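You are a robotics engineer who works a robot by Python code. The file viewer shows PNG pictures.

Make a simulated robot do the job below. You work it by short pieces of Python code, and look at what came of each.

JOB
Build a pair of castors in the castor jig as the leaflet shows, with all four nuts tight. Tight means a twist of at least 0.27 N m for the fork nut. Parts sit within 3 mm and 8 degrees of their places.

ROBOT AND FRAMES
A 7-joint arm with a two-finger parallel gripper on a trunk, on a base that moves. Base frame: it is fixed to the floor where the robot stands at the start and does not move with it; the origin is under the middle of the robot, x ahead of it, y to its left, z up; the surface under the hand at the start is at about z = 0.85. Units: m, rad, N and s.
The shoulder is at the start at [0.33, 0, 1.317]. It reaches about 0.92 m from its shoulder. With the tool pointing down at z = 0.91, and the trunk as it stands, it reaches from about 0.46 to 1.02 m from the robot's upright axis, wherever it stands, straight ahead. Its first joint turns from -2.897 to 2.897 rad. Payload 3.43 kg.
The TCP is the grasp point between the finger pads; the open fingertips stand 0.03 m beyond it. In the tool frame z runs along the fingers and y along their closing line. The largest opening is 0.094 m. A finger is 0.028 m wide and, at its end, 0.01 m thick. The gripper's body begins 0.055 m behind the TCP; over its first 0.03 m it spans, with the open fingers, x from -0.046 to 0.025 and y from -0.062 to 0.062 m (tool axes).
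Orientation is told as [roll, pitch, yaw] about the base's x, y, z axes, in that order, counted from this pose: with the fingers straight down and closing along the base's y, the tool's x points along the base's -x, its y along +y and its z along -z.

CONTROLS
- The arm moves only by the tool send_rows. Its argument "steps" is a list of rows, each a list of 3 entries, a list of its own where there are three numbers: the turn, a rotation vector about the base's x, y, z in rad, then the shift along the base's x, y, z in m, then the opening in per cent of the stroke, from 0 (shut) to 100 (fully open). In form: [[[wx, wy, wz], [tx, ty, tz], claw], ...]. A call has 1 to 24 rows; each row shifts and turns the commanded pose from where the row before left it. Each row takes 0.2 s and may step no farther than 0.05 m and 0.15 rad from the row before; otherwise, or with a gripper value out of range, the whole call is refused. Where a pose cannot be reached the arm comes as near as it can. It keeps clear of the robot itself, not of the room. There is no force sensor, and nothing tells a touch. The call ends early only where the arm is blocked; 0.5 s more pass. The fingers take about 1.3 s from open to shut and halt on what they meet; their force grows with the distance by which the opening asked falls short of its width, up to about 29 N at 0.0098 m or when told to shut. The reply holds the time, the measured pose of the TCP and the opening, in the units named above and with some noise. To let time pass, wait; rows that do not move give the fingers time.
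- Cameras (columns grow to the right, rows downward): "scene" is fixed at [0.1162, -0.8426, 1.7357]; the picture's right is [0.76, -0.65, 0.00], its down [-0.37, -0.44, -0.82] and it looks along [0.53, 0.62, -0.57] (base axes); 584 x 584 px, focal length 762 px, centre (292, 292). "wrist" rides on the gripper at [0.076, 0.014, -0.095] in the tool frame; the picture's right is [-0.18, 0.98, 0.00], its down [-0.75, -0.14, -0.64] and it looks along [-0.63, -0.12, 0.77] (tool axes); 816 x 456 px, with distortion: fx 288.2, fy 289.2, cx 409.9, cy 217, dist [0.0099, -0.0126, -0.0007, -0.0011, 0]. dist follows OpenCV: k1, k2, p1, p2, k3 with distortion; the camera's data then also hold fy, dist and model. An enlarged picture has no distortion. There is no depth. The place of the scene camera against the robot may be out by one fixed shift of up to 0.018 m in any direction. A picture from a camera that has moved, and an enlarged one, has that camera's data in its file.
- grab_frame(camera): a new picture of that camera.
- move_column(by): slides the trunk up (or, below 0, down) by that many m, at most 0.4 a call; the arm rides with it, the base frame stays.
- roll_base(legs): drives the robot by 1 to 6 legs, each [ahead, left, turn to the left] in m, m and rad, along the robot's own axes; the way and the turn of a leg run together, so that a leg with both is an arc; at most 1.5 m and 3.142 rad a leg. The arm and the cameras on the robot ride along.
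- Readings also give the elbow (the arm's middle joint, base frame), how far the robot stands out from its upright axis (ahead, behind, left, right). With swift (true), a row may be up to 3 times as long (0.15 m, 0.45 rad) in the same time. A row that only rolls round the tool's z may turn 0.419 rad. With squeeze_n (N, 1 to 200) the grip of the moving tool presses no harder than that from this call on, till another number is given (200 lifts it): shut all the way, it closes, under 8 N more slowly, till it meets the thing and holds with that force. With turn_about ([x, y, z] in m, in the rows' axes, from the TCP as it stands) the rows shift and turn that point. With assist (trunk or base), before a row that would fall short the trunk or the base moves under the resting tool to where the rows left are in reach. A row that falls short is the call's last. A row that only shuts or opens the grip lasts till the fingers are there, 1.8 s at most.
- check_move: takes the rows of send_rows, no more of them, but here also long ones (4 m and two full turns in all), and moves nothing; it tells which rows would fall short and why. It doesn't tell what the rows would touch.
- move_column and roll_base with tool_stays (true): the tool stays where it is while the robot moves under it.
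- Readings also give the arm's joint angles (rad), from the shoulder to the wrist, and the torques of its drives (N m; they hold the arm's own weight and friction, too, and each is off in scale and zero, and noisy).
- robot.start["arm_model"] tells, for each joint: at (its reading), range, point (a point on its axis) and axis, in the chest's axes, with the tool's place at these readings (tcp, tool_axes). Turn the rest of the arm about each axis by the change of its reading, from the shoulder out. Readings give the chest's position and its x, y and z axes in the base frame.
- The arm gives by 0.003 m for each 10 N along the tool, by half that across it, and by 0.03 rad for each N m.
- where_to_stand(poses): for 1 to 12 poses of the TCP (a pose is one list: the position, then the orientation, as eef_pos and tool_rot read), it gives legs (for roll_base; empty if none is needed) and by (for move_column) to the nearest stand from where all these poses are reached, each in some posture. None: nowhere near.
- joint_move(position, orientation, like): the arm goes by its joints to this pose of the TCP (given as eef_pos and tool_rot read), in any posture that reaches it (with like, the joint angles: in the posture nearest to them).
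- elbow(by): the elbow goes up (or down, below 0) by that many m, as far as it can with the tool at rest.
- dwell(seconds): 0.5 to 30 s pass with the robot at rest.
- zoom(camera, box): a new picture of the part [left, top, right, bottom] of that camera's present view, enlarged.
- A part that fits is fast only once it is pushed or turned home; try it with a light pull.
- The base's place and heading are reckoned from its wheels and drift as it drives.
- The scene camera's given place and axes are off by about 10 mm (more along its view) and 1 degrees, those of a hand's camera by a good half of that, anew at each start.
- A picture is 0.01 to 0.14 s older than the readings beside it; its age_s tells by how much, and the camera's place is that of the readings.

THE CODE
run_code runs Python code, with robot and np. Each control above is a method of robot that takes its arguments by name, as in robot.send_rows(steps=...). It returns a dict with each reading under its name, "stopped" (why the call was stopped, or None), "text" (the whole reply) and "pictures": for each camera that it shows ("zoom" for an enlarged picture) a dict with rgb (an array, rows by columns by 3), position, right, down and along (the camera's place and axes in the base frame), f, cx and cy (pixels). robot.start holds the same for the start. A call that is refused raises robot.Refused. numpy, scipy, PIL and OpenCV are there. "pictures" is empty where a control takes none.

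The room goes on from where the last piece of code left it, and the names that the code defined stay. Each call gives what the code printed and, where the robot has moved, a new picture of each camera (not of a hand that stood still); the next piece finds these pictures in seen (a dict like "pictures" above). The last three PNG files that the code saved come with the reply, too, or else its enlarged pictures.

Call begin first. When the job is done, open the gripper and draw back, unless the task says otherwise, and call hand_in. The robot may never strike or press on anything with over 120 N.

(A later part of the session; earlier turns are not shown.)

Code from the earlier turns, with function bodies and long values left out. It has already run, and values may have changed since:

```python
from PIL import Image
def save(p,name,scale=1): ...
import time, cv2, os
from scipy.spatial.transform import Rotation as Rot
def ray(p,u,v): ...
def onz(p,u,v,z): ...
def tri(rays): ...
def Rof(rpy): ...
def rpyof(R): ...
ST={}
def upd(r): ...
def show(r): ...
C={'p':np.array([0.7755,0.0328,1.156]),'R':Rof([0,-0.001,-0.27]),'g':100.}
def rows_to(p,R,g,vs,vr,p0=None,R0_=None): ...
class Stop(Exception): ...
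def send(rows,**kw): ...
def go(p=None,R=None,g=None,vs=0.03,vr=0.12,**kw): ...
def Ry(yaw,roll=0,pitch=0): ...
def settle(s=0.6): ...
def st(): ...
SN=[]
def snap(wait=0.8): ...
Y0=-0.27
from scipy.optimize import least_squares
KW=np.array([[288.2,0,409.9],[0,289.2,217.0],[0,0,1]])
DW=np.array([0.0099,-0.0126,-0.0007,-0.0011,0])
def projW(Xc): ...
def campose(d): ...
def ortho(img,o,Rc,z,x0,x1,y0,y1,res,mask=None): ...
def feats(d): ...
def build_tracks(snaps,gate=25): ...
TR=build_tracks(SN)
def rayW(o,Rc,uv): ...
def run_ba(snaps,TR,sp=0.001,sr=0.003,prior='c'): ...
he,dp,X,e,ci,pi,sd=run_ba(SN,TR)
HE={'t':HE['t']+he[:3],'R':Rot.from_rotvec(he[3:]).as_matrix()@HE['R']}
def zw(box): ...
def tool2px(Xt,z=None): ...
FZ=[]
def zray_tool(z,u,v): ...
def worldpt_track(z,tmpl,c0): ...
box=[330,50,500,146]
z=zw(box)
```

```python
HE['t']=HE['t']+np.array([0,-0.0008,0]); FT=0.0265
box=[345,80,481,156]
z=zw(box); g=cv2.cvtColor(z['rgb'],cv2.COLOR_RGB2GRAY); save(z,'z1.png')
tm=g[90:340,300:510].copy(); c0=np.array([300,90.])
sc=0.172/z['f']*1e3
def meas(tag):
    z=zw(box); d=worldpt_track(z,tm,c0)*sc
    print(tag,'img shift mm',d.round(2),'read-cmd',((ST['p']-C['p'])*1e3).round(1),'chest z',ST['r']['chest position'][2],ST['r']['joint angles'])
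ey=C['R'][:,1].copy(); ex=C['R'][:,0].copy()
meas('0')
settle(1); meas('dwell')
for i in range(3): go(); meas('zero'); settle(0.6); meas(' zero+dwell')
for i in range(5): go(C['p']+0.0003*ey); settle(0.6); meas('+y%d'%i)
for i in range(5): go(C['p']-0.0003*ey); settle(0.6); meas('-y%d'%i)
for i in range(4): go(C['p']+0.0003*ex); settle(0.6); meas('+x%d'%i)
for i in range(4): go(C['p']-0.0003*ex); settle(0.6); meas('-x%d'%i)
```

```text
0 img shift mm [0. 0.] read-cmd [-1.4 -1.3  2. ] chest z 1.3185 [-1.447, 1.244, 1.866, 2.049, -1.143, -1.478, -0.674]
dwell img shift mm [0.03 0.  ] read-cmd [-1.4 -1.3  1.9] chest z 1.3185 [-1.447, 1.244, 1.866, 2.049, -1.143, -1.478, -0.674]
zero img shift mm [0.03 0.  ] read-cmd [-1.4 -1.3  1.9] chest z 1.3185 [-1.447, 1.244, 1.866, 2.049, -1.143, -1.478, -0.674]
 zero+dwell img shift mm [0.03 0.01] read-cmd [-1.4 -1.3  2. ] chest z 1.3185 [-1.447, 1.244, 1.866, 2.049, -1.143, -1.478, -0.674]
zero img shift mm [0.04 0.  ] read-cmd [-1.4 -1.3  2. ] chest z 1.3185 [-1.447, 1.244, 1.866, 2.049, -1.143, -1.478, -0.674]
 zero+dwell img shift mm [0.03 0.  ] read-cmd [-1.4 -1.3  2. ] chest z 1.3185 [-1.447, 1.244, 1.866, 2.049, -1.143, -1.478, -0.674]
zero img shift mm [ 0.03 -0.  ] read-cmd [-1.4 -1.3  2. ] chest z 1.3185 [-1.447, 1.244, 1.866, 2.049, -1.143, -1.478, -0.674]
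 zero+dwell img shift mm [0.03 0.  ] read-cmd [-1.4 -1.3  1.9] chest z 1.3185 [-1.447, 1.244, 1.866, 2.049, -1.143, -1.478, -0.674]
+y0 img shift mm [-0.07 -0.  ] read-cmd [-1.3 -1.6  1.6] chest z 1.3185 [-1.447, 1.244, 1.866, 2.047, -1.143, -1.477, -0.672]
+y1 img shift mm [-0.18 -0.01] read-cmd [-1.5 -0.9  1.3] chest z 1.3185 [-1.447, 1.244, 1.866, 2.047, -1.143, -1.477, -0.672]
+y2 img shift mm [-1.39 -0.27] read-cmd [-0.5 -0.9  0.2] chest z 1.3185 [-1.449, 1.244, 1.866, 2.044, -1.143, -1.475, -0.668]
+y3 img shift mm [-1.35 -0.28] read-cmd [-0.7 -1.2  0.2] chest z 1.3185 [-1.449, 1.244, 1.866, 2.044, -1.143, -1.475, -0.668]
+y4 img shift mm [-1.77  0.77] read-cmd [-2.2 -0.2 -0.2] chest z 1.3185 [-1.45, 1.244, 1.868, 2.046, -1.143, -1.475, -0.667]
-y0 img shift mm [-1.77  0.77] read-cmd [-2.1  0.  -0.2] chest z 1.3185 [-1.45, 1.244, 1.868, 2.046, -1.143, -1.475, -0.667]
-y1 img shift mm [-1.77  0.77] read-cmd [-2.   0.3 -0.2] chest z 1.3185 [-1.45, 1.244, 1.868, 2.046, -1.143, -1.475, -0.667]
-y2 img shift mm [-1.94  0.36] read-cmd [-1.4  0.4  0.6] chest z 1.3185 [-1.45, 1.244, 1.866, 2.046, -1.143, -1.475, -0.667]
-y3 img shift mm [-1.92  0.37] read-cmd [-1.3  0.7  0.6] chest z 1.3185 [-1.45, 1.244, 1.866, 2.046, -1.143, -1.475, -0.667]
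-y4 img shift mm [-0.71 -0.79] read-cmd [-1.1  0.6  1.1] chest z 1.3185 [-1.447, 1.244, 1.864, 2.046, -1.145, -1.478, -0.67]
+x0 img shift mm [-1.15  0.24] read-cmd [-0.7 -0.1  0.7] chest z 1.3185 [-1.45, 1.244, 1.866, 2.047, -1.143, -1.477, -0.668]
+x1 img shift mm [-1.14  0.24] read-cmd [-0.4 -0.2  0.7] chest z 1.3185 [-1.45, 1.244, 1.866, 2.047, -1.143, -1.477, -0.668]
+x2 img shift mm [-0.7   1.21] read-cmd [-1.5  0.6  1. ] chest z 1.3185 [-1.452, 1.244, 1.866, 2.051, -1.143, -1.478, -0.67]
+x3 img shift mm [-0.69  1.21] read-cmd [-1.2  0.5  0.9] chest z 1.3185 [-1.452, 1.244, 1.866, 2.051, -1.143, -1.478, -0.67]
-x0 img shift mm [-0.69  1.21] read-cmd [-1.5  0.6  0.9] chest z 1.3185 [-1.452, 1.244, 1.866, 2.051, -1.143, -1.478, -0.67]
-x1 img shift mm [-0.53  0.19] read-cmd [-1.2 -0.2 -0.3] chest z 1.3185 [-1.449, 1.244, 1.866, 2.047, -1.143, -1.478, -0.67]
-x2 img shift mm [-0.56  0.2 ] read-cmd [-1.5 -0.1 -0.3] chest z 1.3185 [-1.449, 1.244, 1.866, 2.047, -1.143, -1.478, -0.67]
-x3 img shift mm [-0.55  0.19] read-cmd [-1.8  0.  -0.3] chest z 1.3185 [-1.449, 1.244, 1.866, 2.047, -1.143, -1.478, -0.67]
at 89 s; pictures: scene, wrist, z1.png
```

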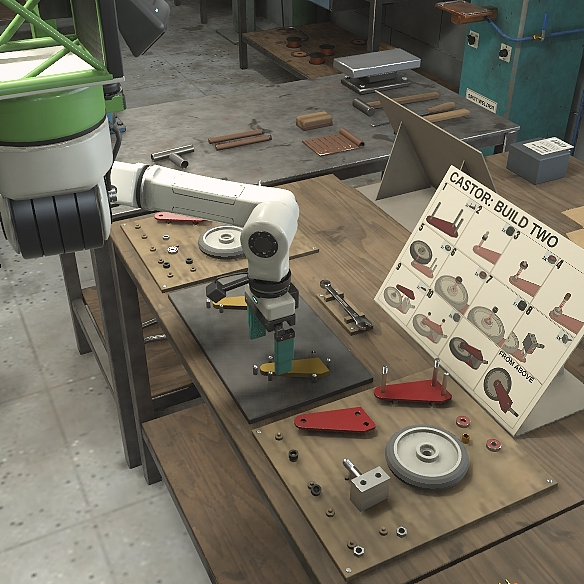

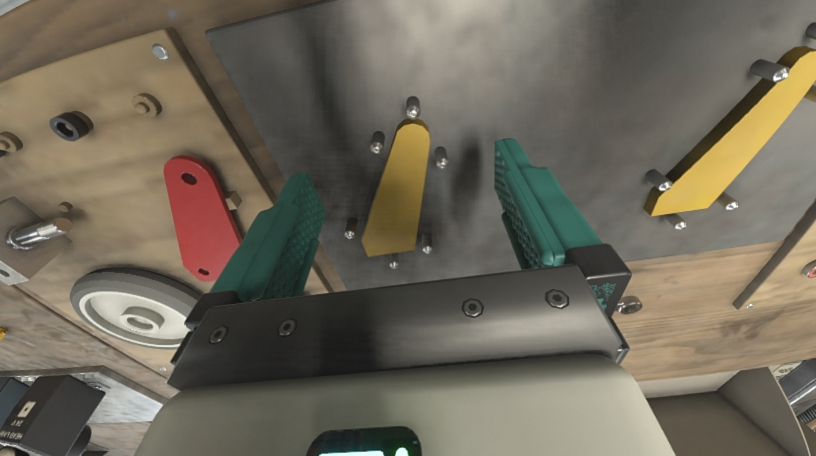

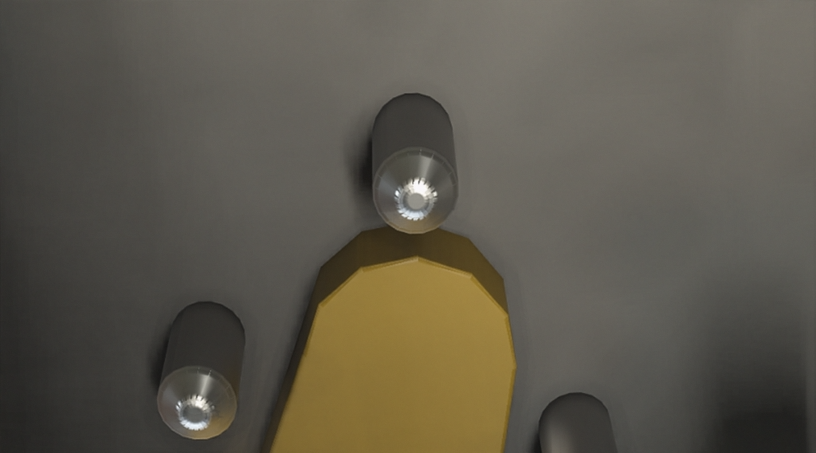

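```python
def col(by):
    r=upd(robot.move_column(by=float(by))); C['p']=C['p']+np.array([0,0,by])
    if r['stopped']: print('STOPPED',r['stopped'],r['text'])
    return r
for by in (0.002,0.002,0.002,-0.002,-0.002,-0.002,0.001,-0.001,0.02,-0.02):
    t0=ST['r']['t']; r=col(by); t1=r['t']; settle(0.6); meas('col %g dt %.1f'%(by,t1-t0))
print(r['text'])
go(); settle(); meas('zero')
```

```text
col 0.002 dt 0.5 img shift mm [-0.74 -0.57] read-cmd [-0.8  0.2  1.1] chest z 1.317 [-1.443, 1.26, 1.868, 2.051, -1.155, -1.47, -0.679]
col 0.002 dt 0.9 img shift mm [-0.27 -1.46] read-cmd [-1.2 -0.2  0.4] chest z 1.3181 [-1.443, 1.258, 1.868, 2.053, -1.155, -1.47, -0.679]
col 0.002 dt 0.8 img shift mm [-0.45 -2.21] read-cmd [-1.9 -1.3  0.1] chest z 1.3212 [-1.442, 1.258, 1.871, 2.049, -1.154, -1.466, -0.679]
col -0.002 dt 0.5 img shift mm [-0.57 -1.83] read-cmd [-1.4 -0.9  0.2] chest z 1.3212 [-1.442, 1.257, 1.873, 2.047, -1.15, -1.464, -0.677]
col -0.002 dt 0.8 img shift mm [-0.68 -1.08] read-cmd [-2.2 -0.7  0.4] chest z 1.3193 [-1.442, 1.257, 1.871, 2.047, -1.152, -1.466, -0.677]
col -0.002 dt 0.6 img shift mm [-0.39 -0.34] read-cmd [-0.4 -1.2  0.2] chest z 1.3193 [-1.442, 1.253, 1.874, 2.044, -1.148, -1.464, -0.677]
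col 0.001 dt 0.5 img shift mm [-0.56 -0.75] read-cmd [-0.4  0.1  1.8] chest z 1.3193 [-1.442, 1.255, 1.873, 2.046, -1.15, -1.464, -0.677]
col -0.001 dt 0.5 img shift mm [-0.54 -0.74] read-cmd [-0.4  0.1  2.8] chest z 1.3193 [-1.442, 1.255, 1.873, 2.046, -1.15, -1.464, -0.677]
col 0.02 dt 0.9 img shift mm [-0.52 -7.84] read-cmd [-0.4 -0.6  1.1] chest z 1.3332 [-1.442, 1.26, 1.866, 2.051, -1.157, -1.47, -0.681]
col -0.02 dt 0.9 img shift mm [-0.05 -0.59] read-cmd [-1.4 -1.3  0.6] chest z 1.3144 [-1.442, 1.257, 1.869, 2.049, -1.152, -1.47, -0.679]
t: 101.2
eef_pos: [0.7586, -0.0613, 0.9358]
tool_rot: [0.003, 0.001, -0.269]
gripper_width: 0.0939
joint angles: [-1.442, 1.257, 1.869, 2.049, -1.152, -1.47, -0.679]
joint torques: [0.74, 13.19, -8.07, 2.66, -0.85, 0.09, 0.38]
elbow: [0.5936, 0.2212, 1.1921]
trunk travel left (down, up): [-0.512, 0.098]
robot x, y, heading: [0.1035, 0.0028, -0.267]
stands out: [0.734, 0.45, 0.422, 0.311]
chest position: [0.4253, -0.0872, 1.3144]
chest axes: [[0.9636, -0.2674, -0.0002], [0.2674, 0.9636, -0.0001], [0.0002, 0.0001, 1.0]]
zero img shift mm [-0.05 -0.59] read-cmd [-1.4 -1.3  0.6] chest z 1.3144 [-1.442, 1.257, 1.869, 2.049, -1.152, -1.47, -0.679]
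at 103 s; pictures: scene, wrist, 236_zoom.png, 239_zoom.png, 242_zoom.png
```

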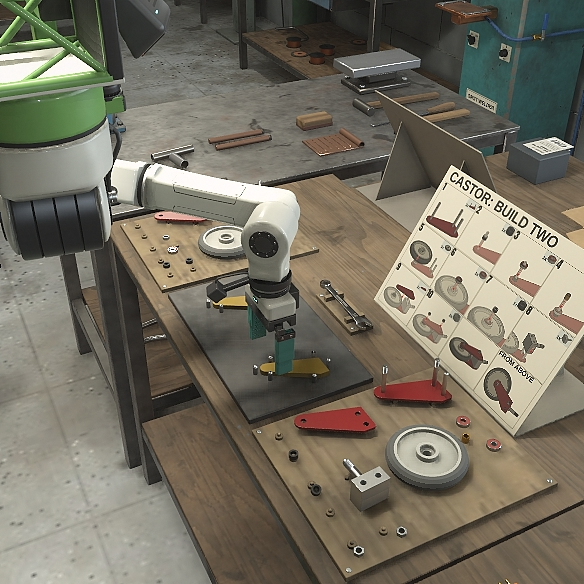

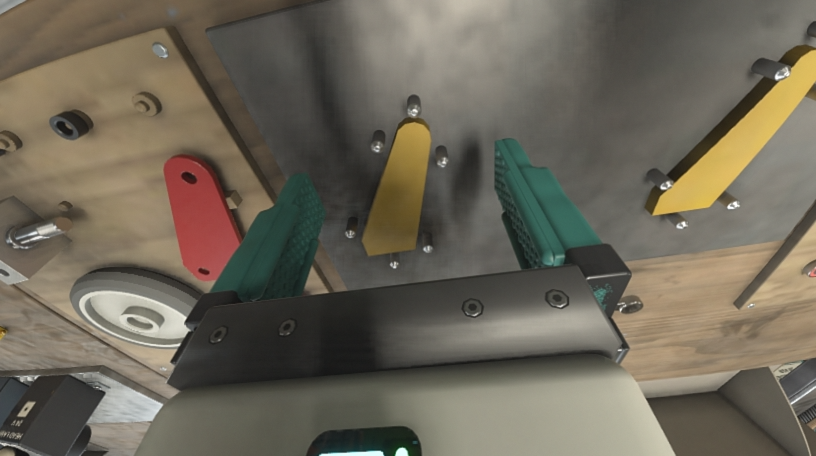

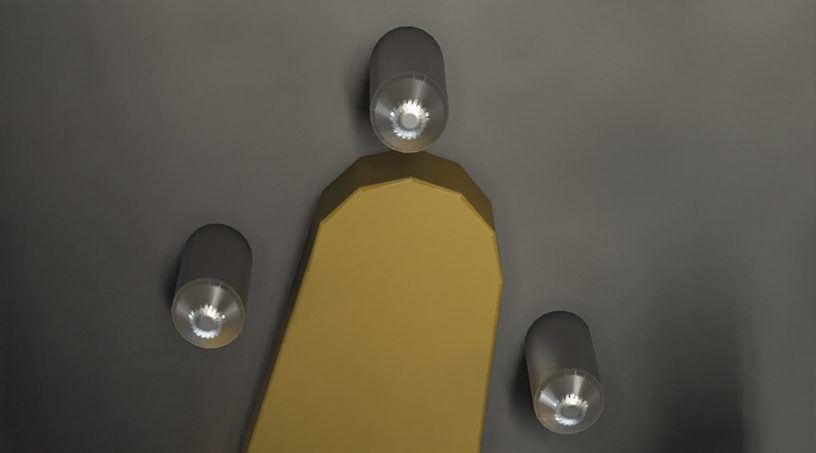

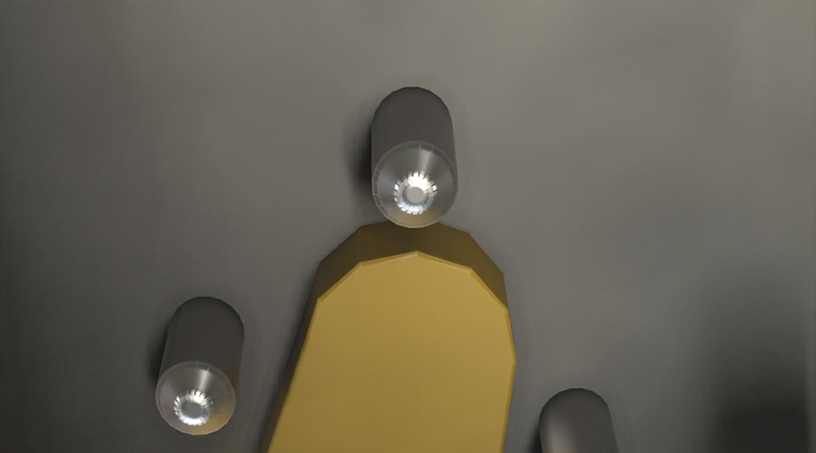

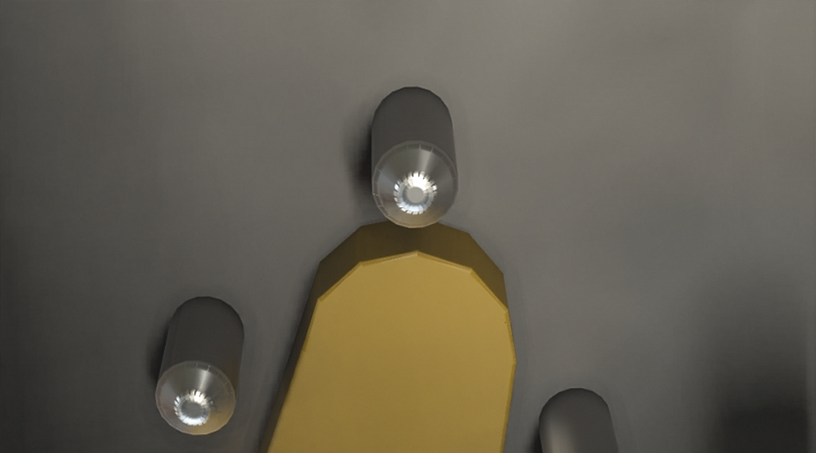

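```python
def blank(): Image.new('RGB',(8,8)).save('none.png')
snap()
go([0.76,-0.06,0.99]); 
for p,R in [([0.76,-0.06,0.99],Ry(Y0)),([0.72,-0.04,0.98],Ry(Y0)),([0.80,-0.03,0.98],Ry(Y0)),([0.76,-0.06,0.98],Ry(Y0-0.8)),([0.76,-0.06,0.98],Ry(Y0+0.8)),([0.86,-0.05,0.99],Ry(Y0)),([0.92,0.0,0.99],Ry(Y0)),([0.87,-0.22,0.99],Ry(Y0)),([0.85,-0.33,0.98],Ry(Y0)),([0.74,-0.36,0.98],Ry(Y0)),([0.64,-0.36,0.98],Ry(Y0)),([0.66,-0.24,0.98],Ry(Y0)),([0.73,-0.2,0.98],Ry(Y0))]:
    go(p,R); snap()
st()
print(len(SN)); blank()
```

```text
t 132.9 cmd [ 0.73 -0.2   0.98] [ 0.    0.   -0.27] | read-cmd mm [ 0.5 -2.6  0.7] [0.003 0.    0.002] w 0.0939 q [-1.018, 1.29, 1.782, 2.133, -1.223, -1.55, -1.15] lim None
33
at 133 s; pictures: scene, wrist, none.png
```

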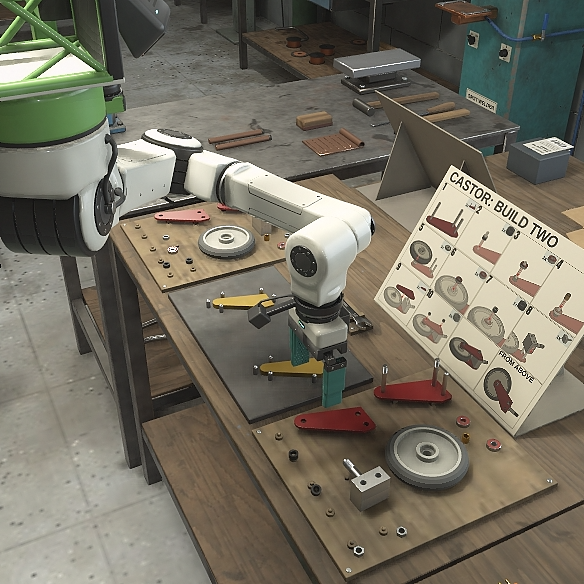

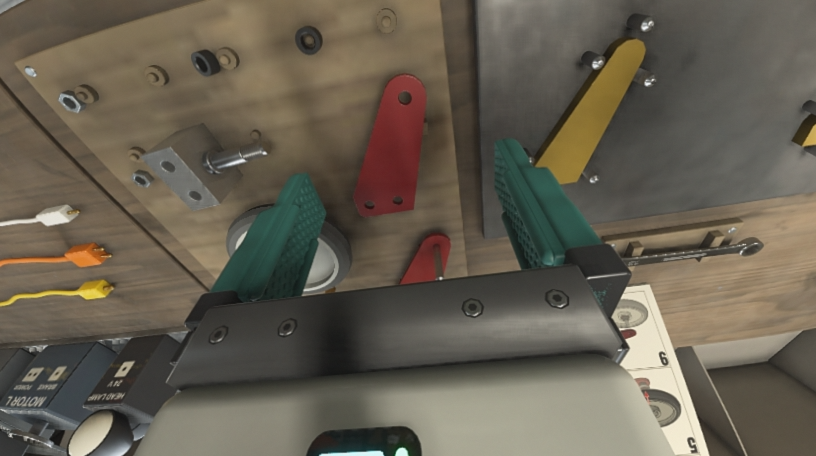

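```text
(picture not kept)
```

```python
REG=dict(x0=0.5,x1=1.12,y0=-0.55,y1=0.33); RES=0.0007; ZP=0.860
def gmask(w):
    m=np.full((456,816),255,np.uint8)
    cv2.fillPoly(m,[np.array([(178,318),(205,288),(600,240),(636,262),(636,365),(685,456),(120,456),(160,385)])],0)
    for sy in (-1,1):
        pts=np.array([[x,sy*(w/2+y),z] for x in(-0.016,0.016) for y,z in((-0.002,FT+0.001),(0.012,FT+0.001),(0.02,0.008),(0.024,-0.05),(-0.003,-0.05))])
        cv2.fillPoly(m,[cv2.convexHull(tool2px(pts).astype(np.int32))],0)
    return cv2.erode(m,np.ones((7,7),np.uint8))
def vpose(d):
    p=d.get('vp',d['cp']); R=d.get('vR',d['cR']); return p+R@HE['t'],R@HE['R']
def w2o(X): return np.stack([(REG['y1']-X[...,1])/RES,(REG['x1']-X[...,0])/RES],-1)
def o2w(P): return np.stack([REG['x1']-P[...,1]*RES,REG['y1']-P[...,0]*RES,np.full(P.shape[:-1],ZP)],-1)
def prep(d,extra=None):
    o,Rc=vpose(d); m0=gmask(d['w'])
    if extra is not None: m0=np.minimum(m0,extra)
    g=np.log(cv2.cvtColor(d['pic']['rgb'],cv2.COLOR_RGB2GRAY).astype(np.float32)+20)
    im,m,uv,X=ortho(g,o,Rc,ZP,REG['x0'],REG['x1'],REG['y0'],REG['y1'],RES,m0)
    m[np.linalg.norm(X-o,axis=-1)>0.42]=0
    mf=(m>0).astype(np.float32)
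    f=cv2.GaussianBlur(im,(0,0),1.0)-cv2.GaussianBlur(im*mf,(0,0),5)/np.maximum(cv2.GaussianBlur(mf,(0,0),5),1e-3)
    f=128+120*np.tanh(f/0.08); f[m==0]=128
    d['o']=f.astype(np.uint8); d['om']=cv2.erode(m,np.ones((21,21),np.uint8)); d['op']=(o.copy(),Rc.copy())
def X2o(d,X):
    o=d['op'][0]; return w2o(o+(X-o)*((ZP-o[2])/(X[:,2]-o[2]))[:,None])
def o2uv(d,P):
    o,Rc=d['op']; return projW((o2w(P)-o)@Rc)
def inm(d,P):
    H,W_=d['om'].shape; Q=np.round(P).astype(int); ok=(Q[:,0]>12)&(Q[:,1]>12)&(Q[:,0]<W_-13)&(Q[:,1]<H-13)
    ok[ok]=d['om'][Q[ok,1],Q[ok,0]]>0; return ok
def lk(a,b,Pa,Pb,lev=1,thr=0.8):
    if len(Pa)==0: return Pb,np.zeros(0,bool)
    Pa=Pa.astype(np.float32); 
    Q,s,_=cv2.calcOpticalFlowPyrLK(a['o'],b['o'],Pa,Pb.astype(np.float32).copy(),winSize=(21,21),maxLevel=lev,flags=cv2.OPTFLOW_USE_INITIAL_FLOW,criteria=(3,30,0.005))
    ok=(s[:,0]>0)&inm(b,Q)
    for k in np.where(ok)[0]:
        A=cv2.getRectSubPix(a['o'],(21,21),tuple(map(float,Pa[k])),patchType=cv2.CV_32F);B=cv2.getRectSubPix(b['o'],(21,21),tuple(map(float,Q[k])),patchType=cv2.CV_32F)
        ok[k]=cv2.matchTemplate(A,B,cv2.TM_CCOEFF_NORMED)[0,0]>thr
    return Q.astype(float),ok
def build_map(KF,nper=220):
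    for d in KF: prep(d)
    TRK=[]; obs=[[] for _ in KF]
    for i,a in enumerate(KF):
        m=a['om'].copy()
        for P in obs[i]: cv2.circle(m,(int(P[0]),int(P[1])),9,0,-1)
        P=cv2.goodFeaturesToTrack(a['o'],nper,0.004,12,mask=m,blockSize=13)
        if P is None: continue
        P=P[:,0].astype(float); tr=[[(i,p)] for p in P]
        for j,b in enumerate(KF):
            if j==i: continue
            idx=np.where(inm(b,P))[0]
            Q,ok=lk(a,b,P[idx],P[idx],lev=2,thr=0.82)
            for k,q,o_ in zip(idx,Q,ok):
                if o_ and np.linalg.norm(q-P[k])<30: tr[k].append((j,q))
        for t in tr:
            for _ in range(4):
                if len(t)<3: break
                rs=[(KF[j]['op'][0],(lambda v:v/np.linalg.norm(v))(o2w(q)-KF[j]['op'][0])) for j,q in t]
                X_,e_=tri(rs); e_=np.array(e_)
                if e_.max()<0.0016: break
                th=max(0.0016,0.6*e_.max()); t=[x for x,e in zip(t,e_) if e<th]
            if len(t)>=3 and e_.max()<0.0016 and 0.845<X_[2]<0.885:
                TRK.append([(j,len(obs[j])) for j,q in t])
                for j,q in t: obs[j].append(q)
    for d,o_ in zip(KF,obs):
        P=np.array(o_).reshape(-1,2); d['f']=(P,o2uv(d,P))
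    return TRK
def solve_map(KF,TRK,updHE=True):
    global HE
    he,dp,X,e,ci,pi,sd=run_ba(KF,TRK,sp=0.0008,sr=0.0025)
    print('he',he*1e3,sd*1e3,'med err',np.median(e),np.percentile(e,90),len(X),len(e))
    HE={'t':HE['t']+he[:3],'R':Rot.from_rotvec(he[3:]).as_matrix()@HE['R']}
    for i,d in enumerate(KF):
        d['vp']=d['cp']+dp[i,:3]; d['vR']=Rot.from_rotvec(dp[i,3:]).as_matrix()@d['cR']
        d['X']=np.zeros((len(d['f'][0]),3)); d['good']=np.zeros(len(d['f'][0]),bool)
    n=0
    for ti,t in enumerate(TRK):
        ee=e[n:n+len(t)]; n+=len(t)
        for (i,k),e1 in zip(t,ee):
            KF[i]['X'][k]=X[ti]; KF[i]['good'][k]=e1<0.45 and np.median(ee)<0.35
    return dp,X
t0=time.time(); KF=list(SN); HE1=dict(HE)
TRK=build_map(KF); print(time.time()-t0,len(TRK))
dp,X=solve_map(KF,TRK); print(time.time()-t0)
print(np.histogram(X[:,2],bins=np.arange(0.845,0.886,0.001))[0])
save(KF[-1]['o'],'z1.png',0.8)
```

```text
code13:27: RuntimeWarning: overflow encountered in cast
  uv=projW(Xc).astype(np.float32); uv[~ok]=-100
53.6616747379303 2451
he [-0.6647  0.1523  0.2814 -1.2038  1.8816 -1.2229] [0.3244 0.3234 1.1725 0.8021 0.8795 1.2211] med err 0.307168084580114 1.3047755955550042 2451 14526
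97.98847460746765
[  1   0   2   6   3  24 126 152  36  31  26  38  41  49  52 111 187 320 147 142  83  66  73  60  50  29  46  62  67  64  38  63  72  30  36  19   9  15  13
  16  31]
at 133 s; pictures: z1.png
```

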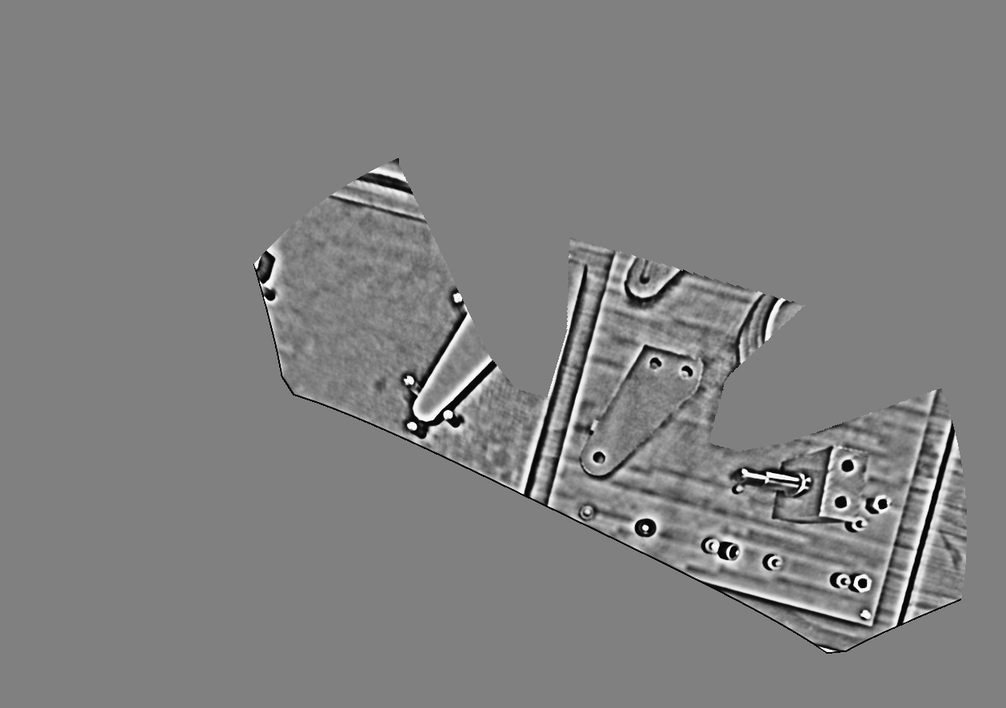

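```python
import warnings; warnings.filterwarnings('ignore')
def prep(d,extra=None):
    o,Rc=vpose(d); m0=gmask(d['w'])
    if extra is not None: m0=np.minimum(m0,extra)
    rgb=d['pic']['rgb']
    g=np.log(cv2.cvtColor(rgb,cv2.COLOR_RGB2GRAY).astype(np.float32)+20)
    im,m,uv,X=ortho(g,o,Rc,ZP,REG['x0'],REG['x1'],REG['y0'],REG['y1'],RES,m0)
    m[np.linalg.norm(X-o,axis=-1)>0.40]=0
    mf=(m>0).astype(np.float32)
    b1=cv2.GaussianBlur(im,(0,0),1.0)
    f=b1-cv2.GaussianBlur(im*mf,(0,0),4)/np.maximum(cv2.GaussianBlur(mf,(0,0),4),1e-3)
    strong=(np.abs(f)>0.075).astype(np.uint8)
    m2=m.copy(); m2[cv2.dilate(strong,np.ones((5,5),np.uint8))>0]=0
    f=128+120*np.tanh(f/0.05); f[m==0]=128
    d['o']=f.astype(np.uint8); d['om']=cv2.erode(m2,np.ones((21,21),np.uint8)); d['op']=(o.copy(),Rc.copy())
def build_map(KF,nper=150):
    for d in KF: prep(d)
    TRK=[]; obs=[[] for _ in KF]
    for i,a in enumerate(KF):
        m=a['om'].copy()
        for P in obs[i]: cv2.circle(m,(int(P[0]),int(P[1])),12,0,-1)
        P=cv2.goodFeaturesToTrack(a['o'],nper,0.03,14,mask=m,blockSize=17)
        if P is None: continue
        P=P[:,0].astype(float); tr=[[(i,p)] for p in P]
        best=[None]*len(P)
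        for z0 in (0.852,0.862):
            oa=a['op'][0]; Xw=o2w(P); Xw=oa+(Xw-oa)*((z0-oa[2])/(ZP-oa[2]))
            tr=[[(i,p)] for p in P]
            for j,b in enumerate(KF):
                if j==i: continue
                G=X2o(b,Xw); idx=np.where(inm(b,G))[0]
                Q,ok=lk(a,b,P[idx],G[idx],lev=0,thr=0.72)
                for k,q,o_ in zip(idx,Q,ok):
                    if o_ and np.linalg.norm(q-G[k])<2.5: tr[k].append((j,q))
            for k,t in enumerate(tr):
                if best[k] is None or len(t)>len(best[k]): best[k]=t
        for t in best:
            if len(t)<4: continue
            TRK.append([(j,len(obs[j])) for j,q in t])
            for j,q in t: obs[j].append(q)
    for d,o_ in zip(KF,obs):
        P=np.array(o_).reshape(-1,2); d['f']=(P,o2uv(d,P))
    return TRK
t0=time.time()
TRK=build_map(KF); print(time.time()-t0,len(TRK))
old=np.array([d['vp'] for d in KF])
dp,X=solve_map(KF,TRK); print(time.time()-t0)
print(np.histogram(X[:,2],bins=np.arange(0.848,0.868,0.0005))[0])
print([int(d['good'].sum()) for d in KF]); print(dp.std(0)*1e3, (np.array([d['vp'] for d in KF])-old).std(0)*1e3)
im=np.zeros(KF[0]['o'].shape+(3,),np.uint8)
for P,z in zip(w2o(X),X[:,2]):
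    zz=z-(0.852 if z<0.857 else 0.862)
    cv2.circle(im,tuple(map(int,P)),5,(int(np.clip(128+zz*1e5,0,255)),255 if z>0.857 else 0,int(np.clip(128-zz*1e5,0,255))),-1)
save(im,'z1.png',0.7); print(HE)
```

```text
41.02025890350342 741
he [ 0.1296 -0.1182 -0.456  -0.7134 -0.4809  0.0901] [0.3412 0.3325 1.1891 0.843  0.9462 1.2628] med err 0.3113904772419729 1.047057052278659 741 5395
65.27520632743835
[  0   0   0   2   1   1   0  20  43  67  39  11   6   1   0   1   2   1   2   1   1   1   2   1   6  14  16  51 152 124  56  40  28  17  14  12   3   2   1
   0]
[0, 34, 85, 93, 90, 92, 80, 70, 59, 61, 47, 82, 74, 106, 111, 114, 91, 84, 87, 61, 70, 55, 53, 19, 43, 68, 40, 72, 105, 66, 71, 56, 70]
[0.6874 0.8037 0.659  1.8154 2.1499 1.4912] [0.1969 0.1717 0.1421]
{'t': array([ 0.0814,  0.0184, -0.1035]), 'R': array([[-0.1804, -0.7521, -0.6338],
       [ 0.9836, -0.1432, -0.11  ],
       [-0.0081, -0.6432,  0.7656]])}
at 133 s; pictures: z1.png
```

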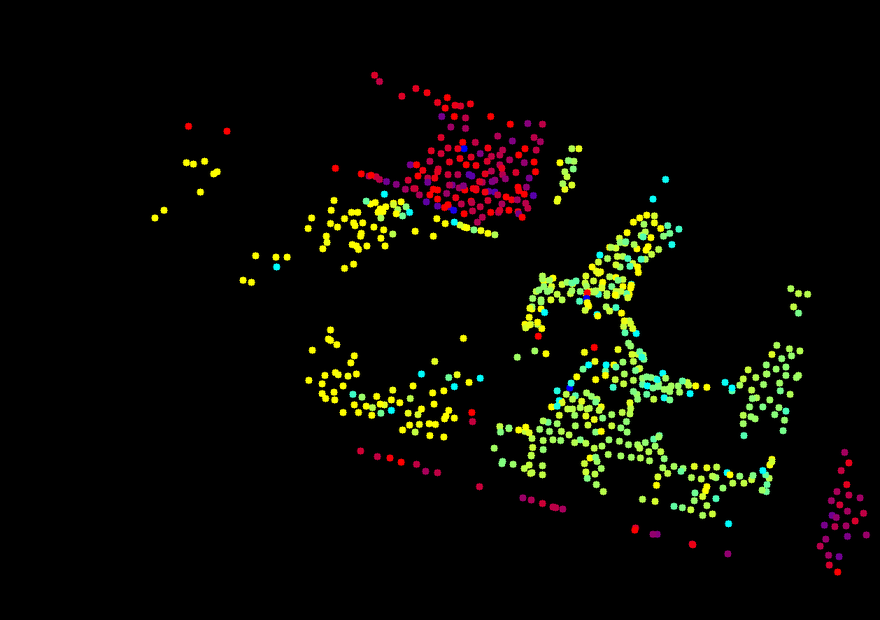

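```python
def localize(d,extra=None,nk=5,verbose=True,sp=0.0012,sr=0.003):
    d['vp']=d['cp'].copy()+OFF; d['vR']=d['cR'].copy()
    prep(d,extra)
    o,Rc=d['op']
    ks=sorted([k for k in KF if k is not d],key=lambda k:np.linalg.norm(k['op'][0]-o)+0.05*np.linalg.norm(k['op'][1]-Rc))[:nk]
    x=np.zeros(6); pp=d['cp']+OFF
    rR=Rot.from_matrix(np.array([d['cR'],d['rR']])).mean([0.4,0.6]).as_matrix()
    def pose(x): return pp+x[:3],Rot.from_rotvec(x[3:]).as_matrix()@rR
    for it in range(2):
        XX=[];UV=[]
        p,R=pose(x); o2=p+R@HE['t']; R2=R@HE['R']
        for k in ks:
            g=k['good']; Xk=k['X'][g]; Pk=k['f'][0][g]
            if len(Xk)==0: continue
            dirs=((Xk-o2)@R2)@Rc.T
            G=w2o(o+dirs*((ZP-o[2])/dirs[:,2])[:,None]); idx=np.where(inm(d,G))[0]
            Q,ok=lk(k,d,Pk[idx],G[idx],lev=1 if it==0 else 0,thr=0.7)
            if ok.sum(): XX.append(Xk[idx][ok]); UV.append(o2uv(d,Q[ok]))
        if not XX: print('no features'); d['n']=0; return d
        XX=np.concatenate(XX);UV=np.concatenate(UV)
        def f(x):
            p,R=pose(x); e=(projW((XX-(p+R@HE['t']))@(R@HE['R']))-UV)
            n=np.linalg.norm(e,axis=1,keepdims=True); c=0.5
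            return np.concatenate([(e*np.sqrt(np.log1p((n/c)**2))/(n/c+1e-9)/0.45).ravel(),x[:3]/sp,x[3:]/sr])
        s=least_squares(f,x,x_scale=1e-3); x=s.x
    d['vp'],d['vR']=pose(x); d['n']=len(XX)
    p,R=pose(x); e=np.linalg.norm(projW((XX-(p+R@HE['t']))@(R@HE['R']))-UV,axis=1)
    cov=np.linalg.inv(s.jac.T@s.jac); d['sd']=np.sqrt(np.diag(cov))
    if verbose: print('loc n',len(XX),'med %.2f'%np.median(e),'v-cmd',((d['vp']-d['cp'])*1e3).round(2),(Rot.from_matrix(d['vR']@d['cR'].T).as_rotvec()*1e3).round(1),'sd',(d['sd'][:3]*1e3).round(2))
    return d
OFF=np.zeros(3)
CUR={}
def look(wait=0.8,**kw):
    d=snap(wait); SN.pop(); localize(d,**kw); CUR['d']=d; return d
def zat(X,size=136,d=None,tool=False):
    d=d or CUR['d']; o,Rc=vpose(d)
    u,v=tool2px(X) if tool else projW((np.array(X)-o)@Rc)
    h=size*456/816
    l=np.clip(u-size/2,0,816-size); t=np.clip(v-h/2,0,456-h)
    l=int(round(l));t=int(round(t))
    z=dict(zw([l,t,l+size,t+int(round(h))])); z['o']=o; z['Rc']=Rc; z['tp']=d['vp']; z['tR']=d['vR']; z.setdefault('fy',z['f']); return z
def zproj(z,X):
    Xc=(np.array(X,float)-z['o'])@z['Rc']; return np.stack([z['f']*Xc[...,0]/Xc[...,2]+z['cx'],z['fy']*Xc[...,1]/Xc[...,2]+z['cy']],-1)
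def zray(z,u,v):
    d=z['Rc']@np.array([(u-z['cx'])/z['f'],(v-z['cy'])/z['fy'],1]); return z['o'],d/np.linalg.norm(d)
def zonz(z,u,v,h):
    o,d=zray(z,u,v); return o+d*(h-o[2])/d[2]
def uonz(d,u,v,h):
    o,dd=rayW(*vpose(d),(u,v)); return o+dd*(h-o[2])/dd[2]
def mosaic(ims,name,cols=2,scale=1):
    ims=[i['rgb'] if isinstance(i,dict) else i for i in ims]
    h=max(i.shape[0] for i in ims); w=max(i.shape[1] for i in ims); rows=-(-len(ims)//cols)
    M=np.zeros((rows*h,min(cols,len(ims))*w,3),np.uint8)
    for k,i in enumerate(ims): M[k//cols*h:k//cols*h+i.shape[0],k%cols*w:k%cols*w+i.shape[1]]=i
    save(M,name,scale)
def orthoview(d,z,c,half,res):
    im,m,_,_=ortho(d['pic']['rgb'],*vpose(d),z,c[0]-half,c[0]+half,c[1]-half,c[1]+half,res); return im
d=look(); print('kf',((KF[-1]['vp']-KF[-1]['cp'])*1e3).round(2))
go([0.87,-0.22,0.99]); d=look()
V1=d
za=zat([0.85,-0.212,0.91],200); save(za,'z1.png',1.4)
zb=zat([0.915,-0.27,0.9],200); save(zb,'z2.png',1.4)
```

```text
loc n 226 med 0.34 v-cmd [ 1.06 -1.74  0.05] [1.  0.7 1.7] sd [0.1  0.08 0.07]
kf [ 1.11 -1.56  0.05]
loc n 209 med 0.46 v-cmd [-0.82 -1.06  0.39] [-1.4  1.   0.7] sd [0.17 0.15 0.09]
at 136 s; pictures: scene, wrist, z1.png, z2.png
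```

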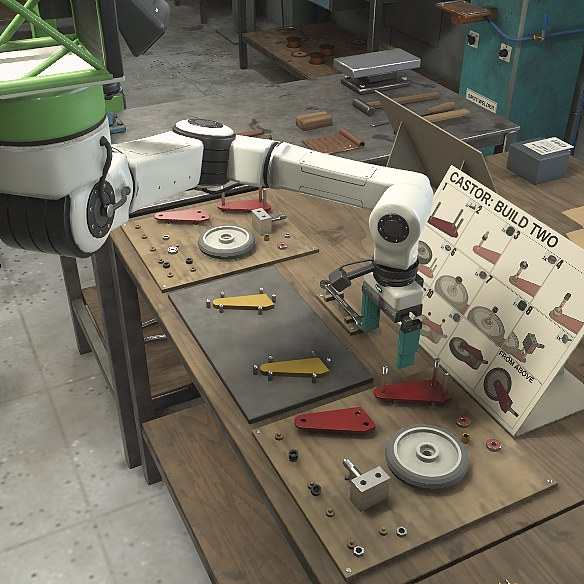

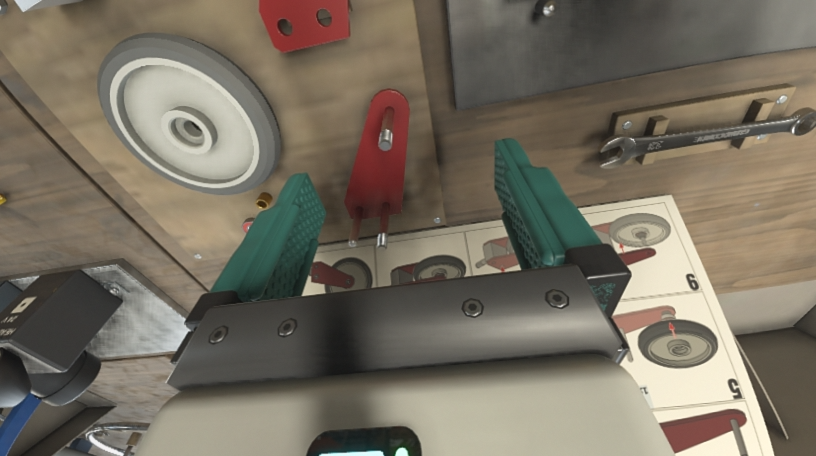

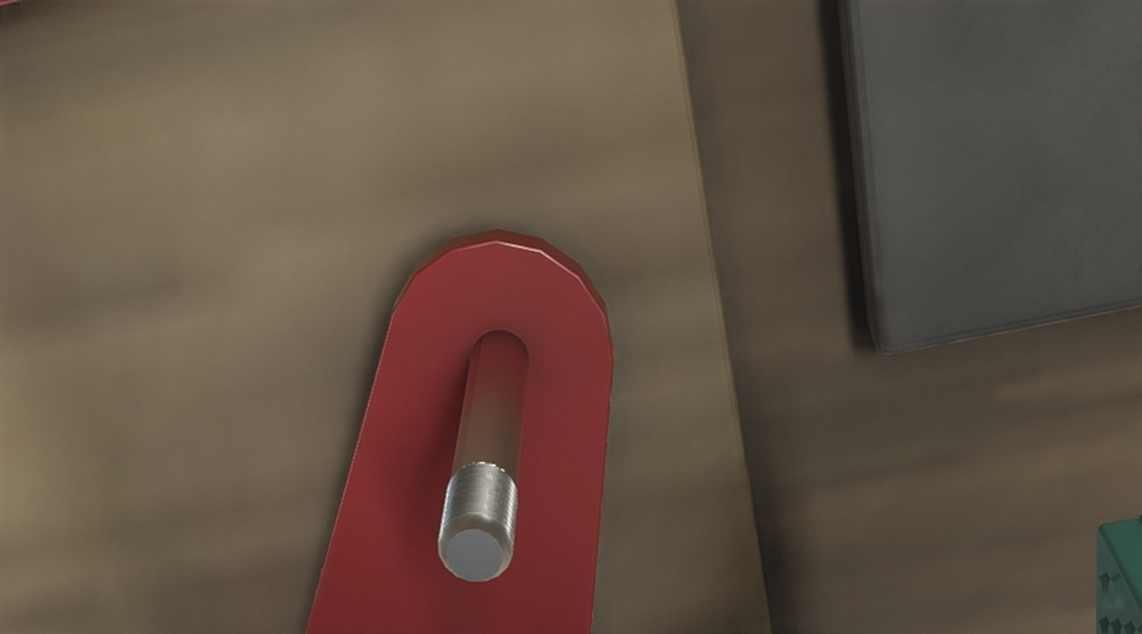

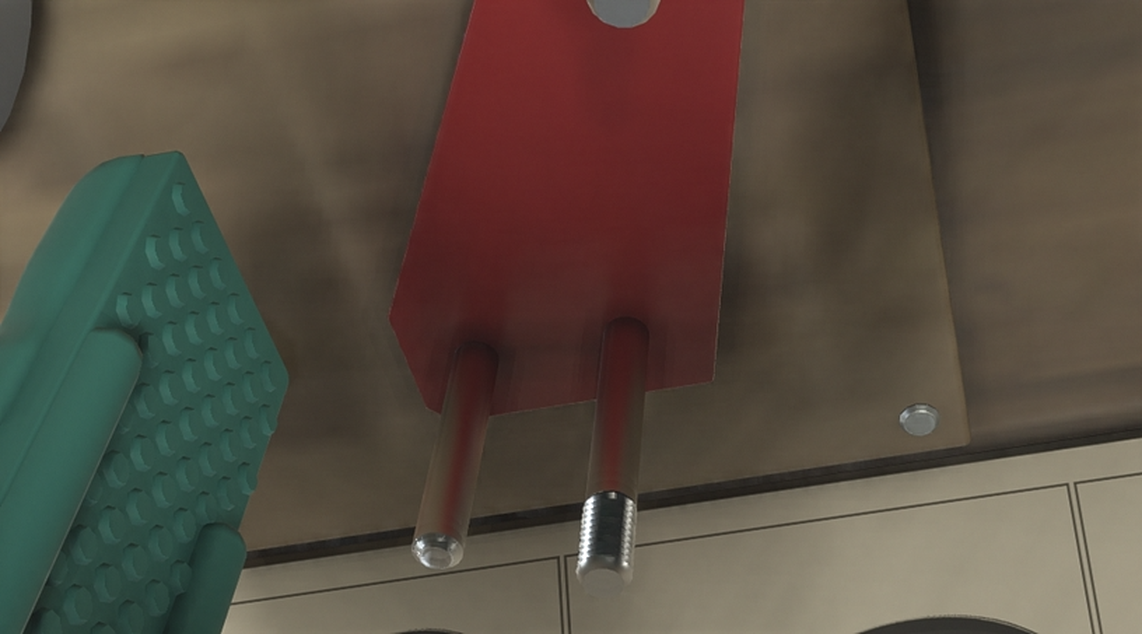

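```python
go([0.88,-0.22,0.99],Ry(Y0-1.2)); d=look(); V2=d
zc=zat([0.845,-0.208,0.905],200); save(zc,'z1.png',1.4)
zd=zat([0.925,-0.27,0.905],200); save(zd,'z2.png',1.4)
st()
```

```text
loc n 153 med 0.62 v-cmd [-1.29 -0.68  0.68] [-0.3 -3.3 -0.9] sd [0.18 0.22 0.16]
t 139.7 cmd [ 0.88 -0.22  0.99] [ 0.    0.   -1.47] | read-cmd mm [-0.7 -1.5 -0.1] [-0.003 -0.004  0.001] w 0.0939 q [-0.846, 1.4, 1.719, 1.639, -1.386, -1.433, 0.382] lim None
at 140 s; pictures: scene, wrist, z1.png, z2.png
```

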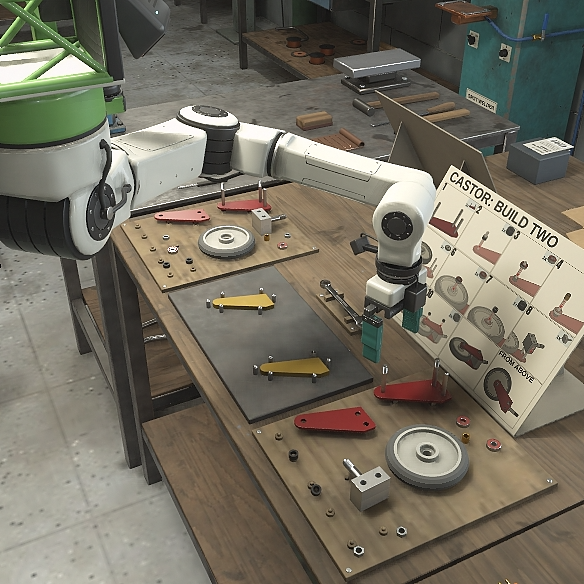

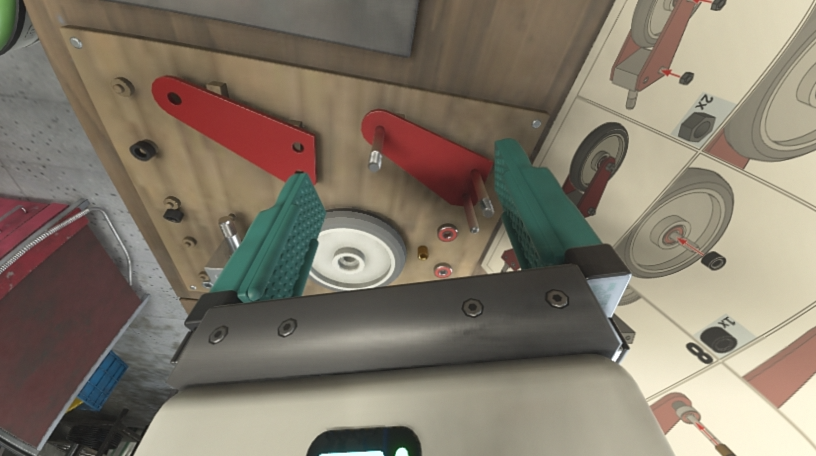

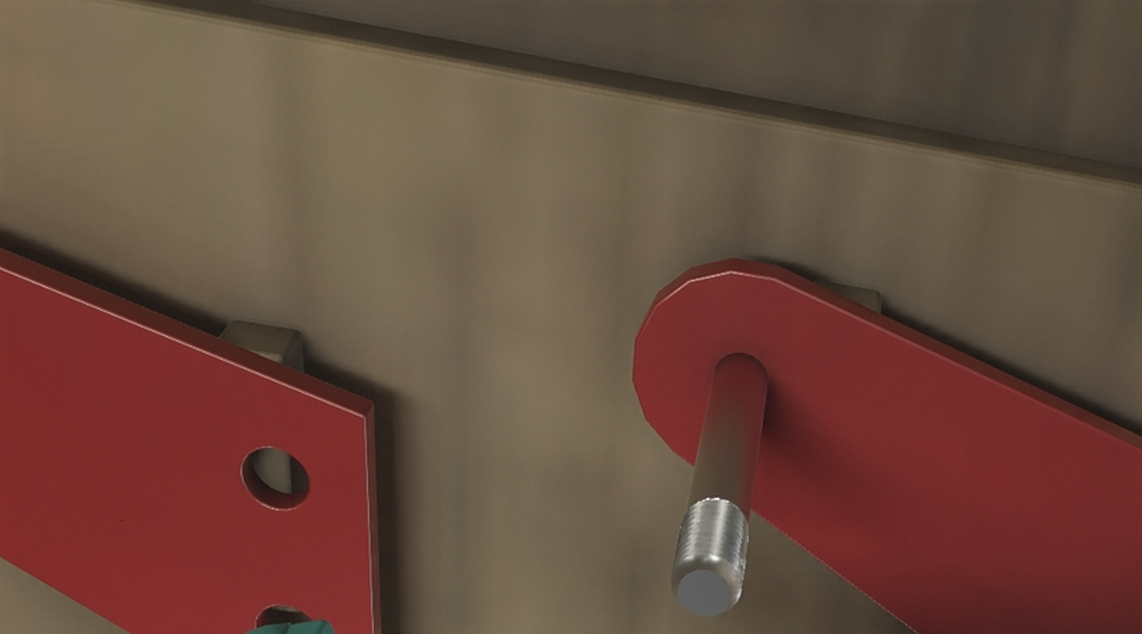

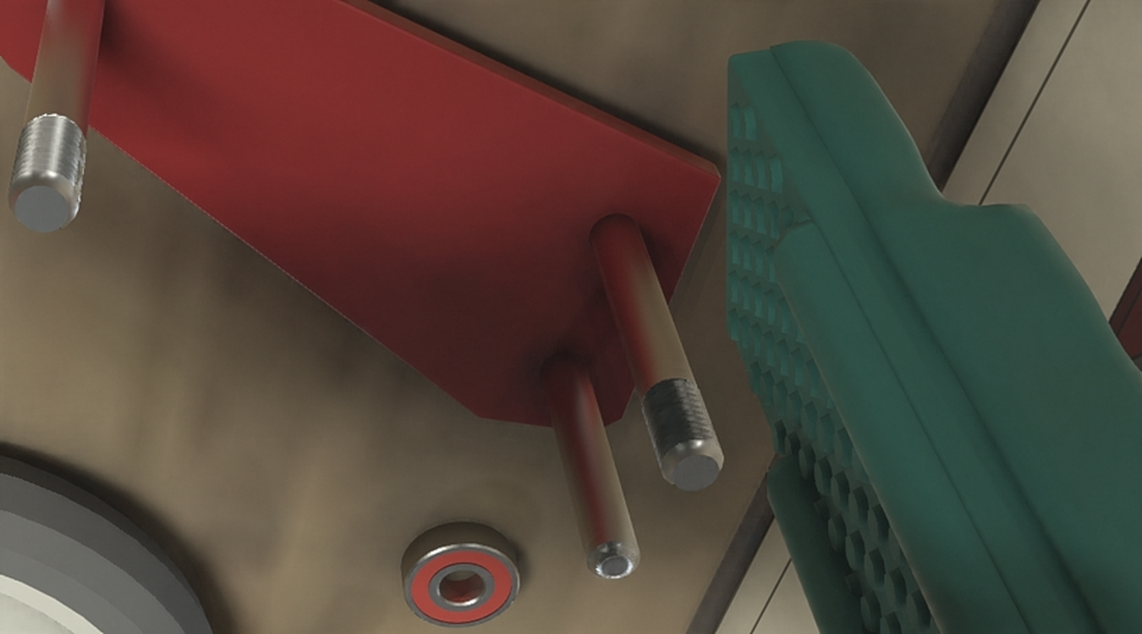

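```python
def T(*a,s=1.4):
    X,e=tri([zray(z,(u+.5)/s-.5,(v+.5)/s-.5) for z,u,v in a]); print((X*1e3).round(2),(np.array(e)*1e3).round(2)); return X
def Z(z,u,v,h,s=1.4): return zonz(z,(u+.5)/s-.5,(v+.5)/s-.5,h)
A=T((za,474,555),(zc,705,592)); F=T((zb,604,582),(zd,696,471)); D=T((zb,437,554),(zd,615,565))
c1=T((zb,714,380),(zd,720,178)); c2=T((zb,426,406),(zd,621,418)); c3=T((zb,389,319),(zd,478,416)); c4=T((za,497,241),(zc,634,378))
print('AF',np.linalg.norm((A-F)[:2]),'AD',np.linalg.norm((A-D)[:2]),'FD',np.linalg.norm((F-D)[:2]))
print('tip dia',np.linalg.norm(Z(za,446,555,A[2])-Z(za,503,555,A[2])),'thread dia',np.linalg.norm(Z(za,438,545,A[2]-.0015)-Z(za,514,548,A[2]-.0015)),'shank',np.linalg.norm(Z(za,472,352,c1[2])-Z(za,529,356,c1[2])))
print('hole',np.linalg.norm(Z(zc,241,474,c1[2])-Z(zc,310,483,c1[2])))
print('bearing',np.linalg.norm(Z(zd,402,585,0.869)-Z(zd,521,585,0.869)),np.linalg.norm(Z(zd,440,585,0.869)-Z(zd,483,585,0.869)))
for n,uv in dict(l1=(617,0),l2=(481,268)).items(): print(n,uonz(V2,*uv,0.853))
go([0.80,-0.04,0.97],Ry(Y0-1.2)); d=look(); V3=d
ze=zat([0.775,-0.06,0.875],250); save(ze,'z1.png',1.4)
go([0.80,-0.07,0.96],Ry(Y0)); d=look(); V4=d
zf=zat([0.775,-0.06,0.875],270); save(zf,'z2.png',1.4)
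```

```text
[ 860.11 -228.26  935.71] [0.33 0.33]
[ 935.89 -272.99  935.56] [0.33 0.33]
[ 929.15 -297.95  925.31] [0.42 0.42]
[ 951.06 -264.56  878.95] [0.32 0.32]
[ 942.38 -318.95  866.39] [0.11 0.11]
[ 915.64 -306.21  879.26] [0.06 0.06]
[ 846.37 -222.02  886.2 ] [2.25 2.25]
AF 0.08799725453562292 AD 0.09809903952434278 FD 0.025851194002584055
tip dia 0.005948032335962025 thread dia 0.00796699612285595 shank 0.00744477726145173
hole 0.009528560759965448
bearing 0.022613398927760504 0.008171225881135703
l1 [ 1.0302 -0.1623  0.853 ]
l2 [ 0.9591 -0.4336  0.853 ]
loc n 28 med 0.84 v-cmd [-0.93  0.76 -0.12] [ 2.4  0.3 -1.7] sd [0.31 0.3  0.24]
loc n 185 med 0.33 v-cmd [ 0.33 -0.31  0.92] [-1.1  1.3 -2.8] sd [0.12 0.11 0.06]
at 146 s; pictures: scene, wrist, z1.png, z2.png
```

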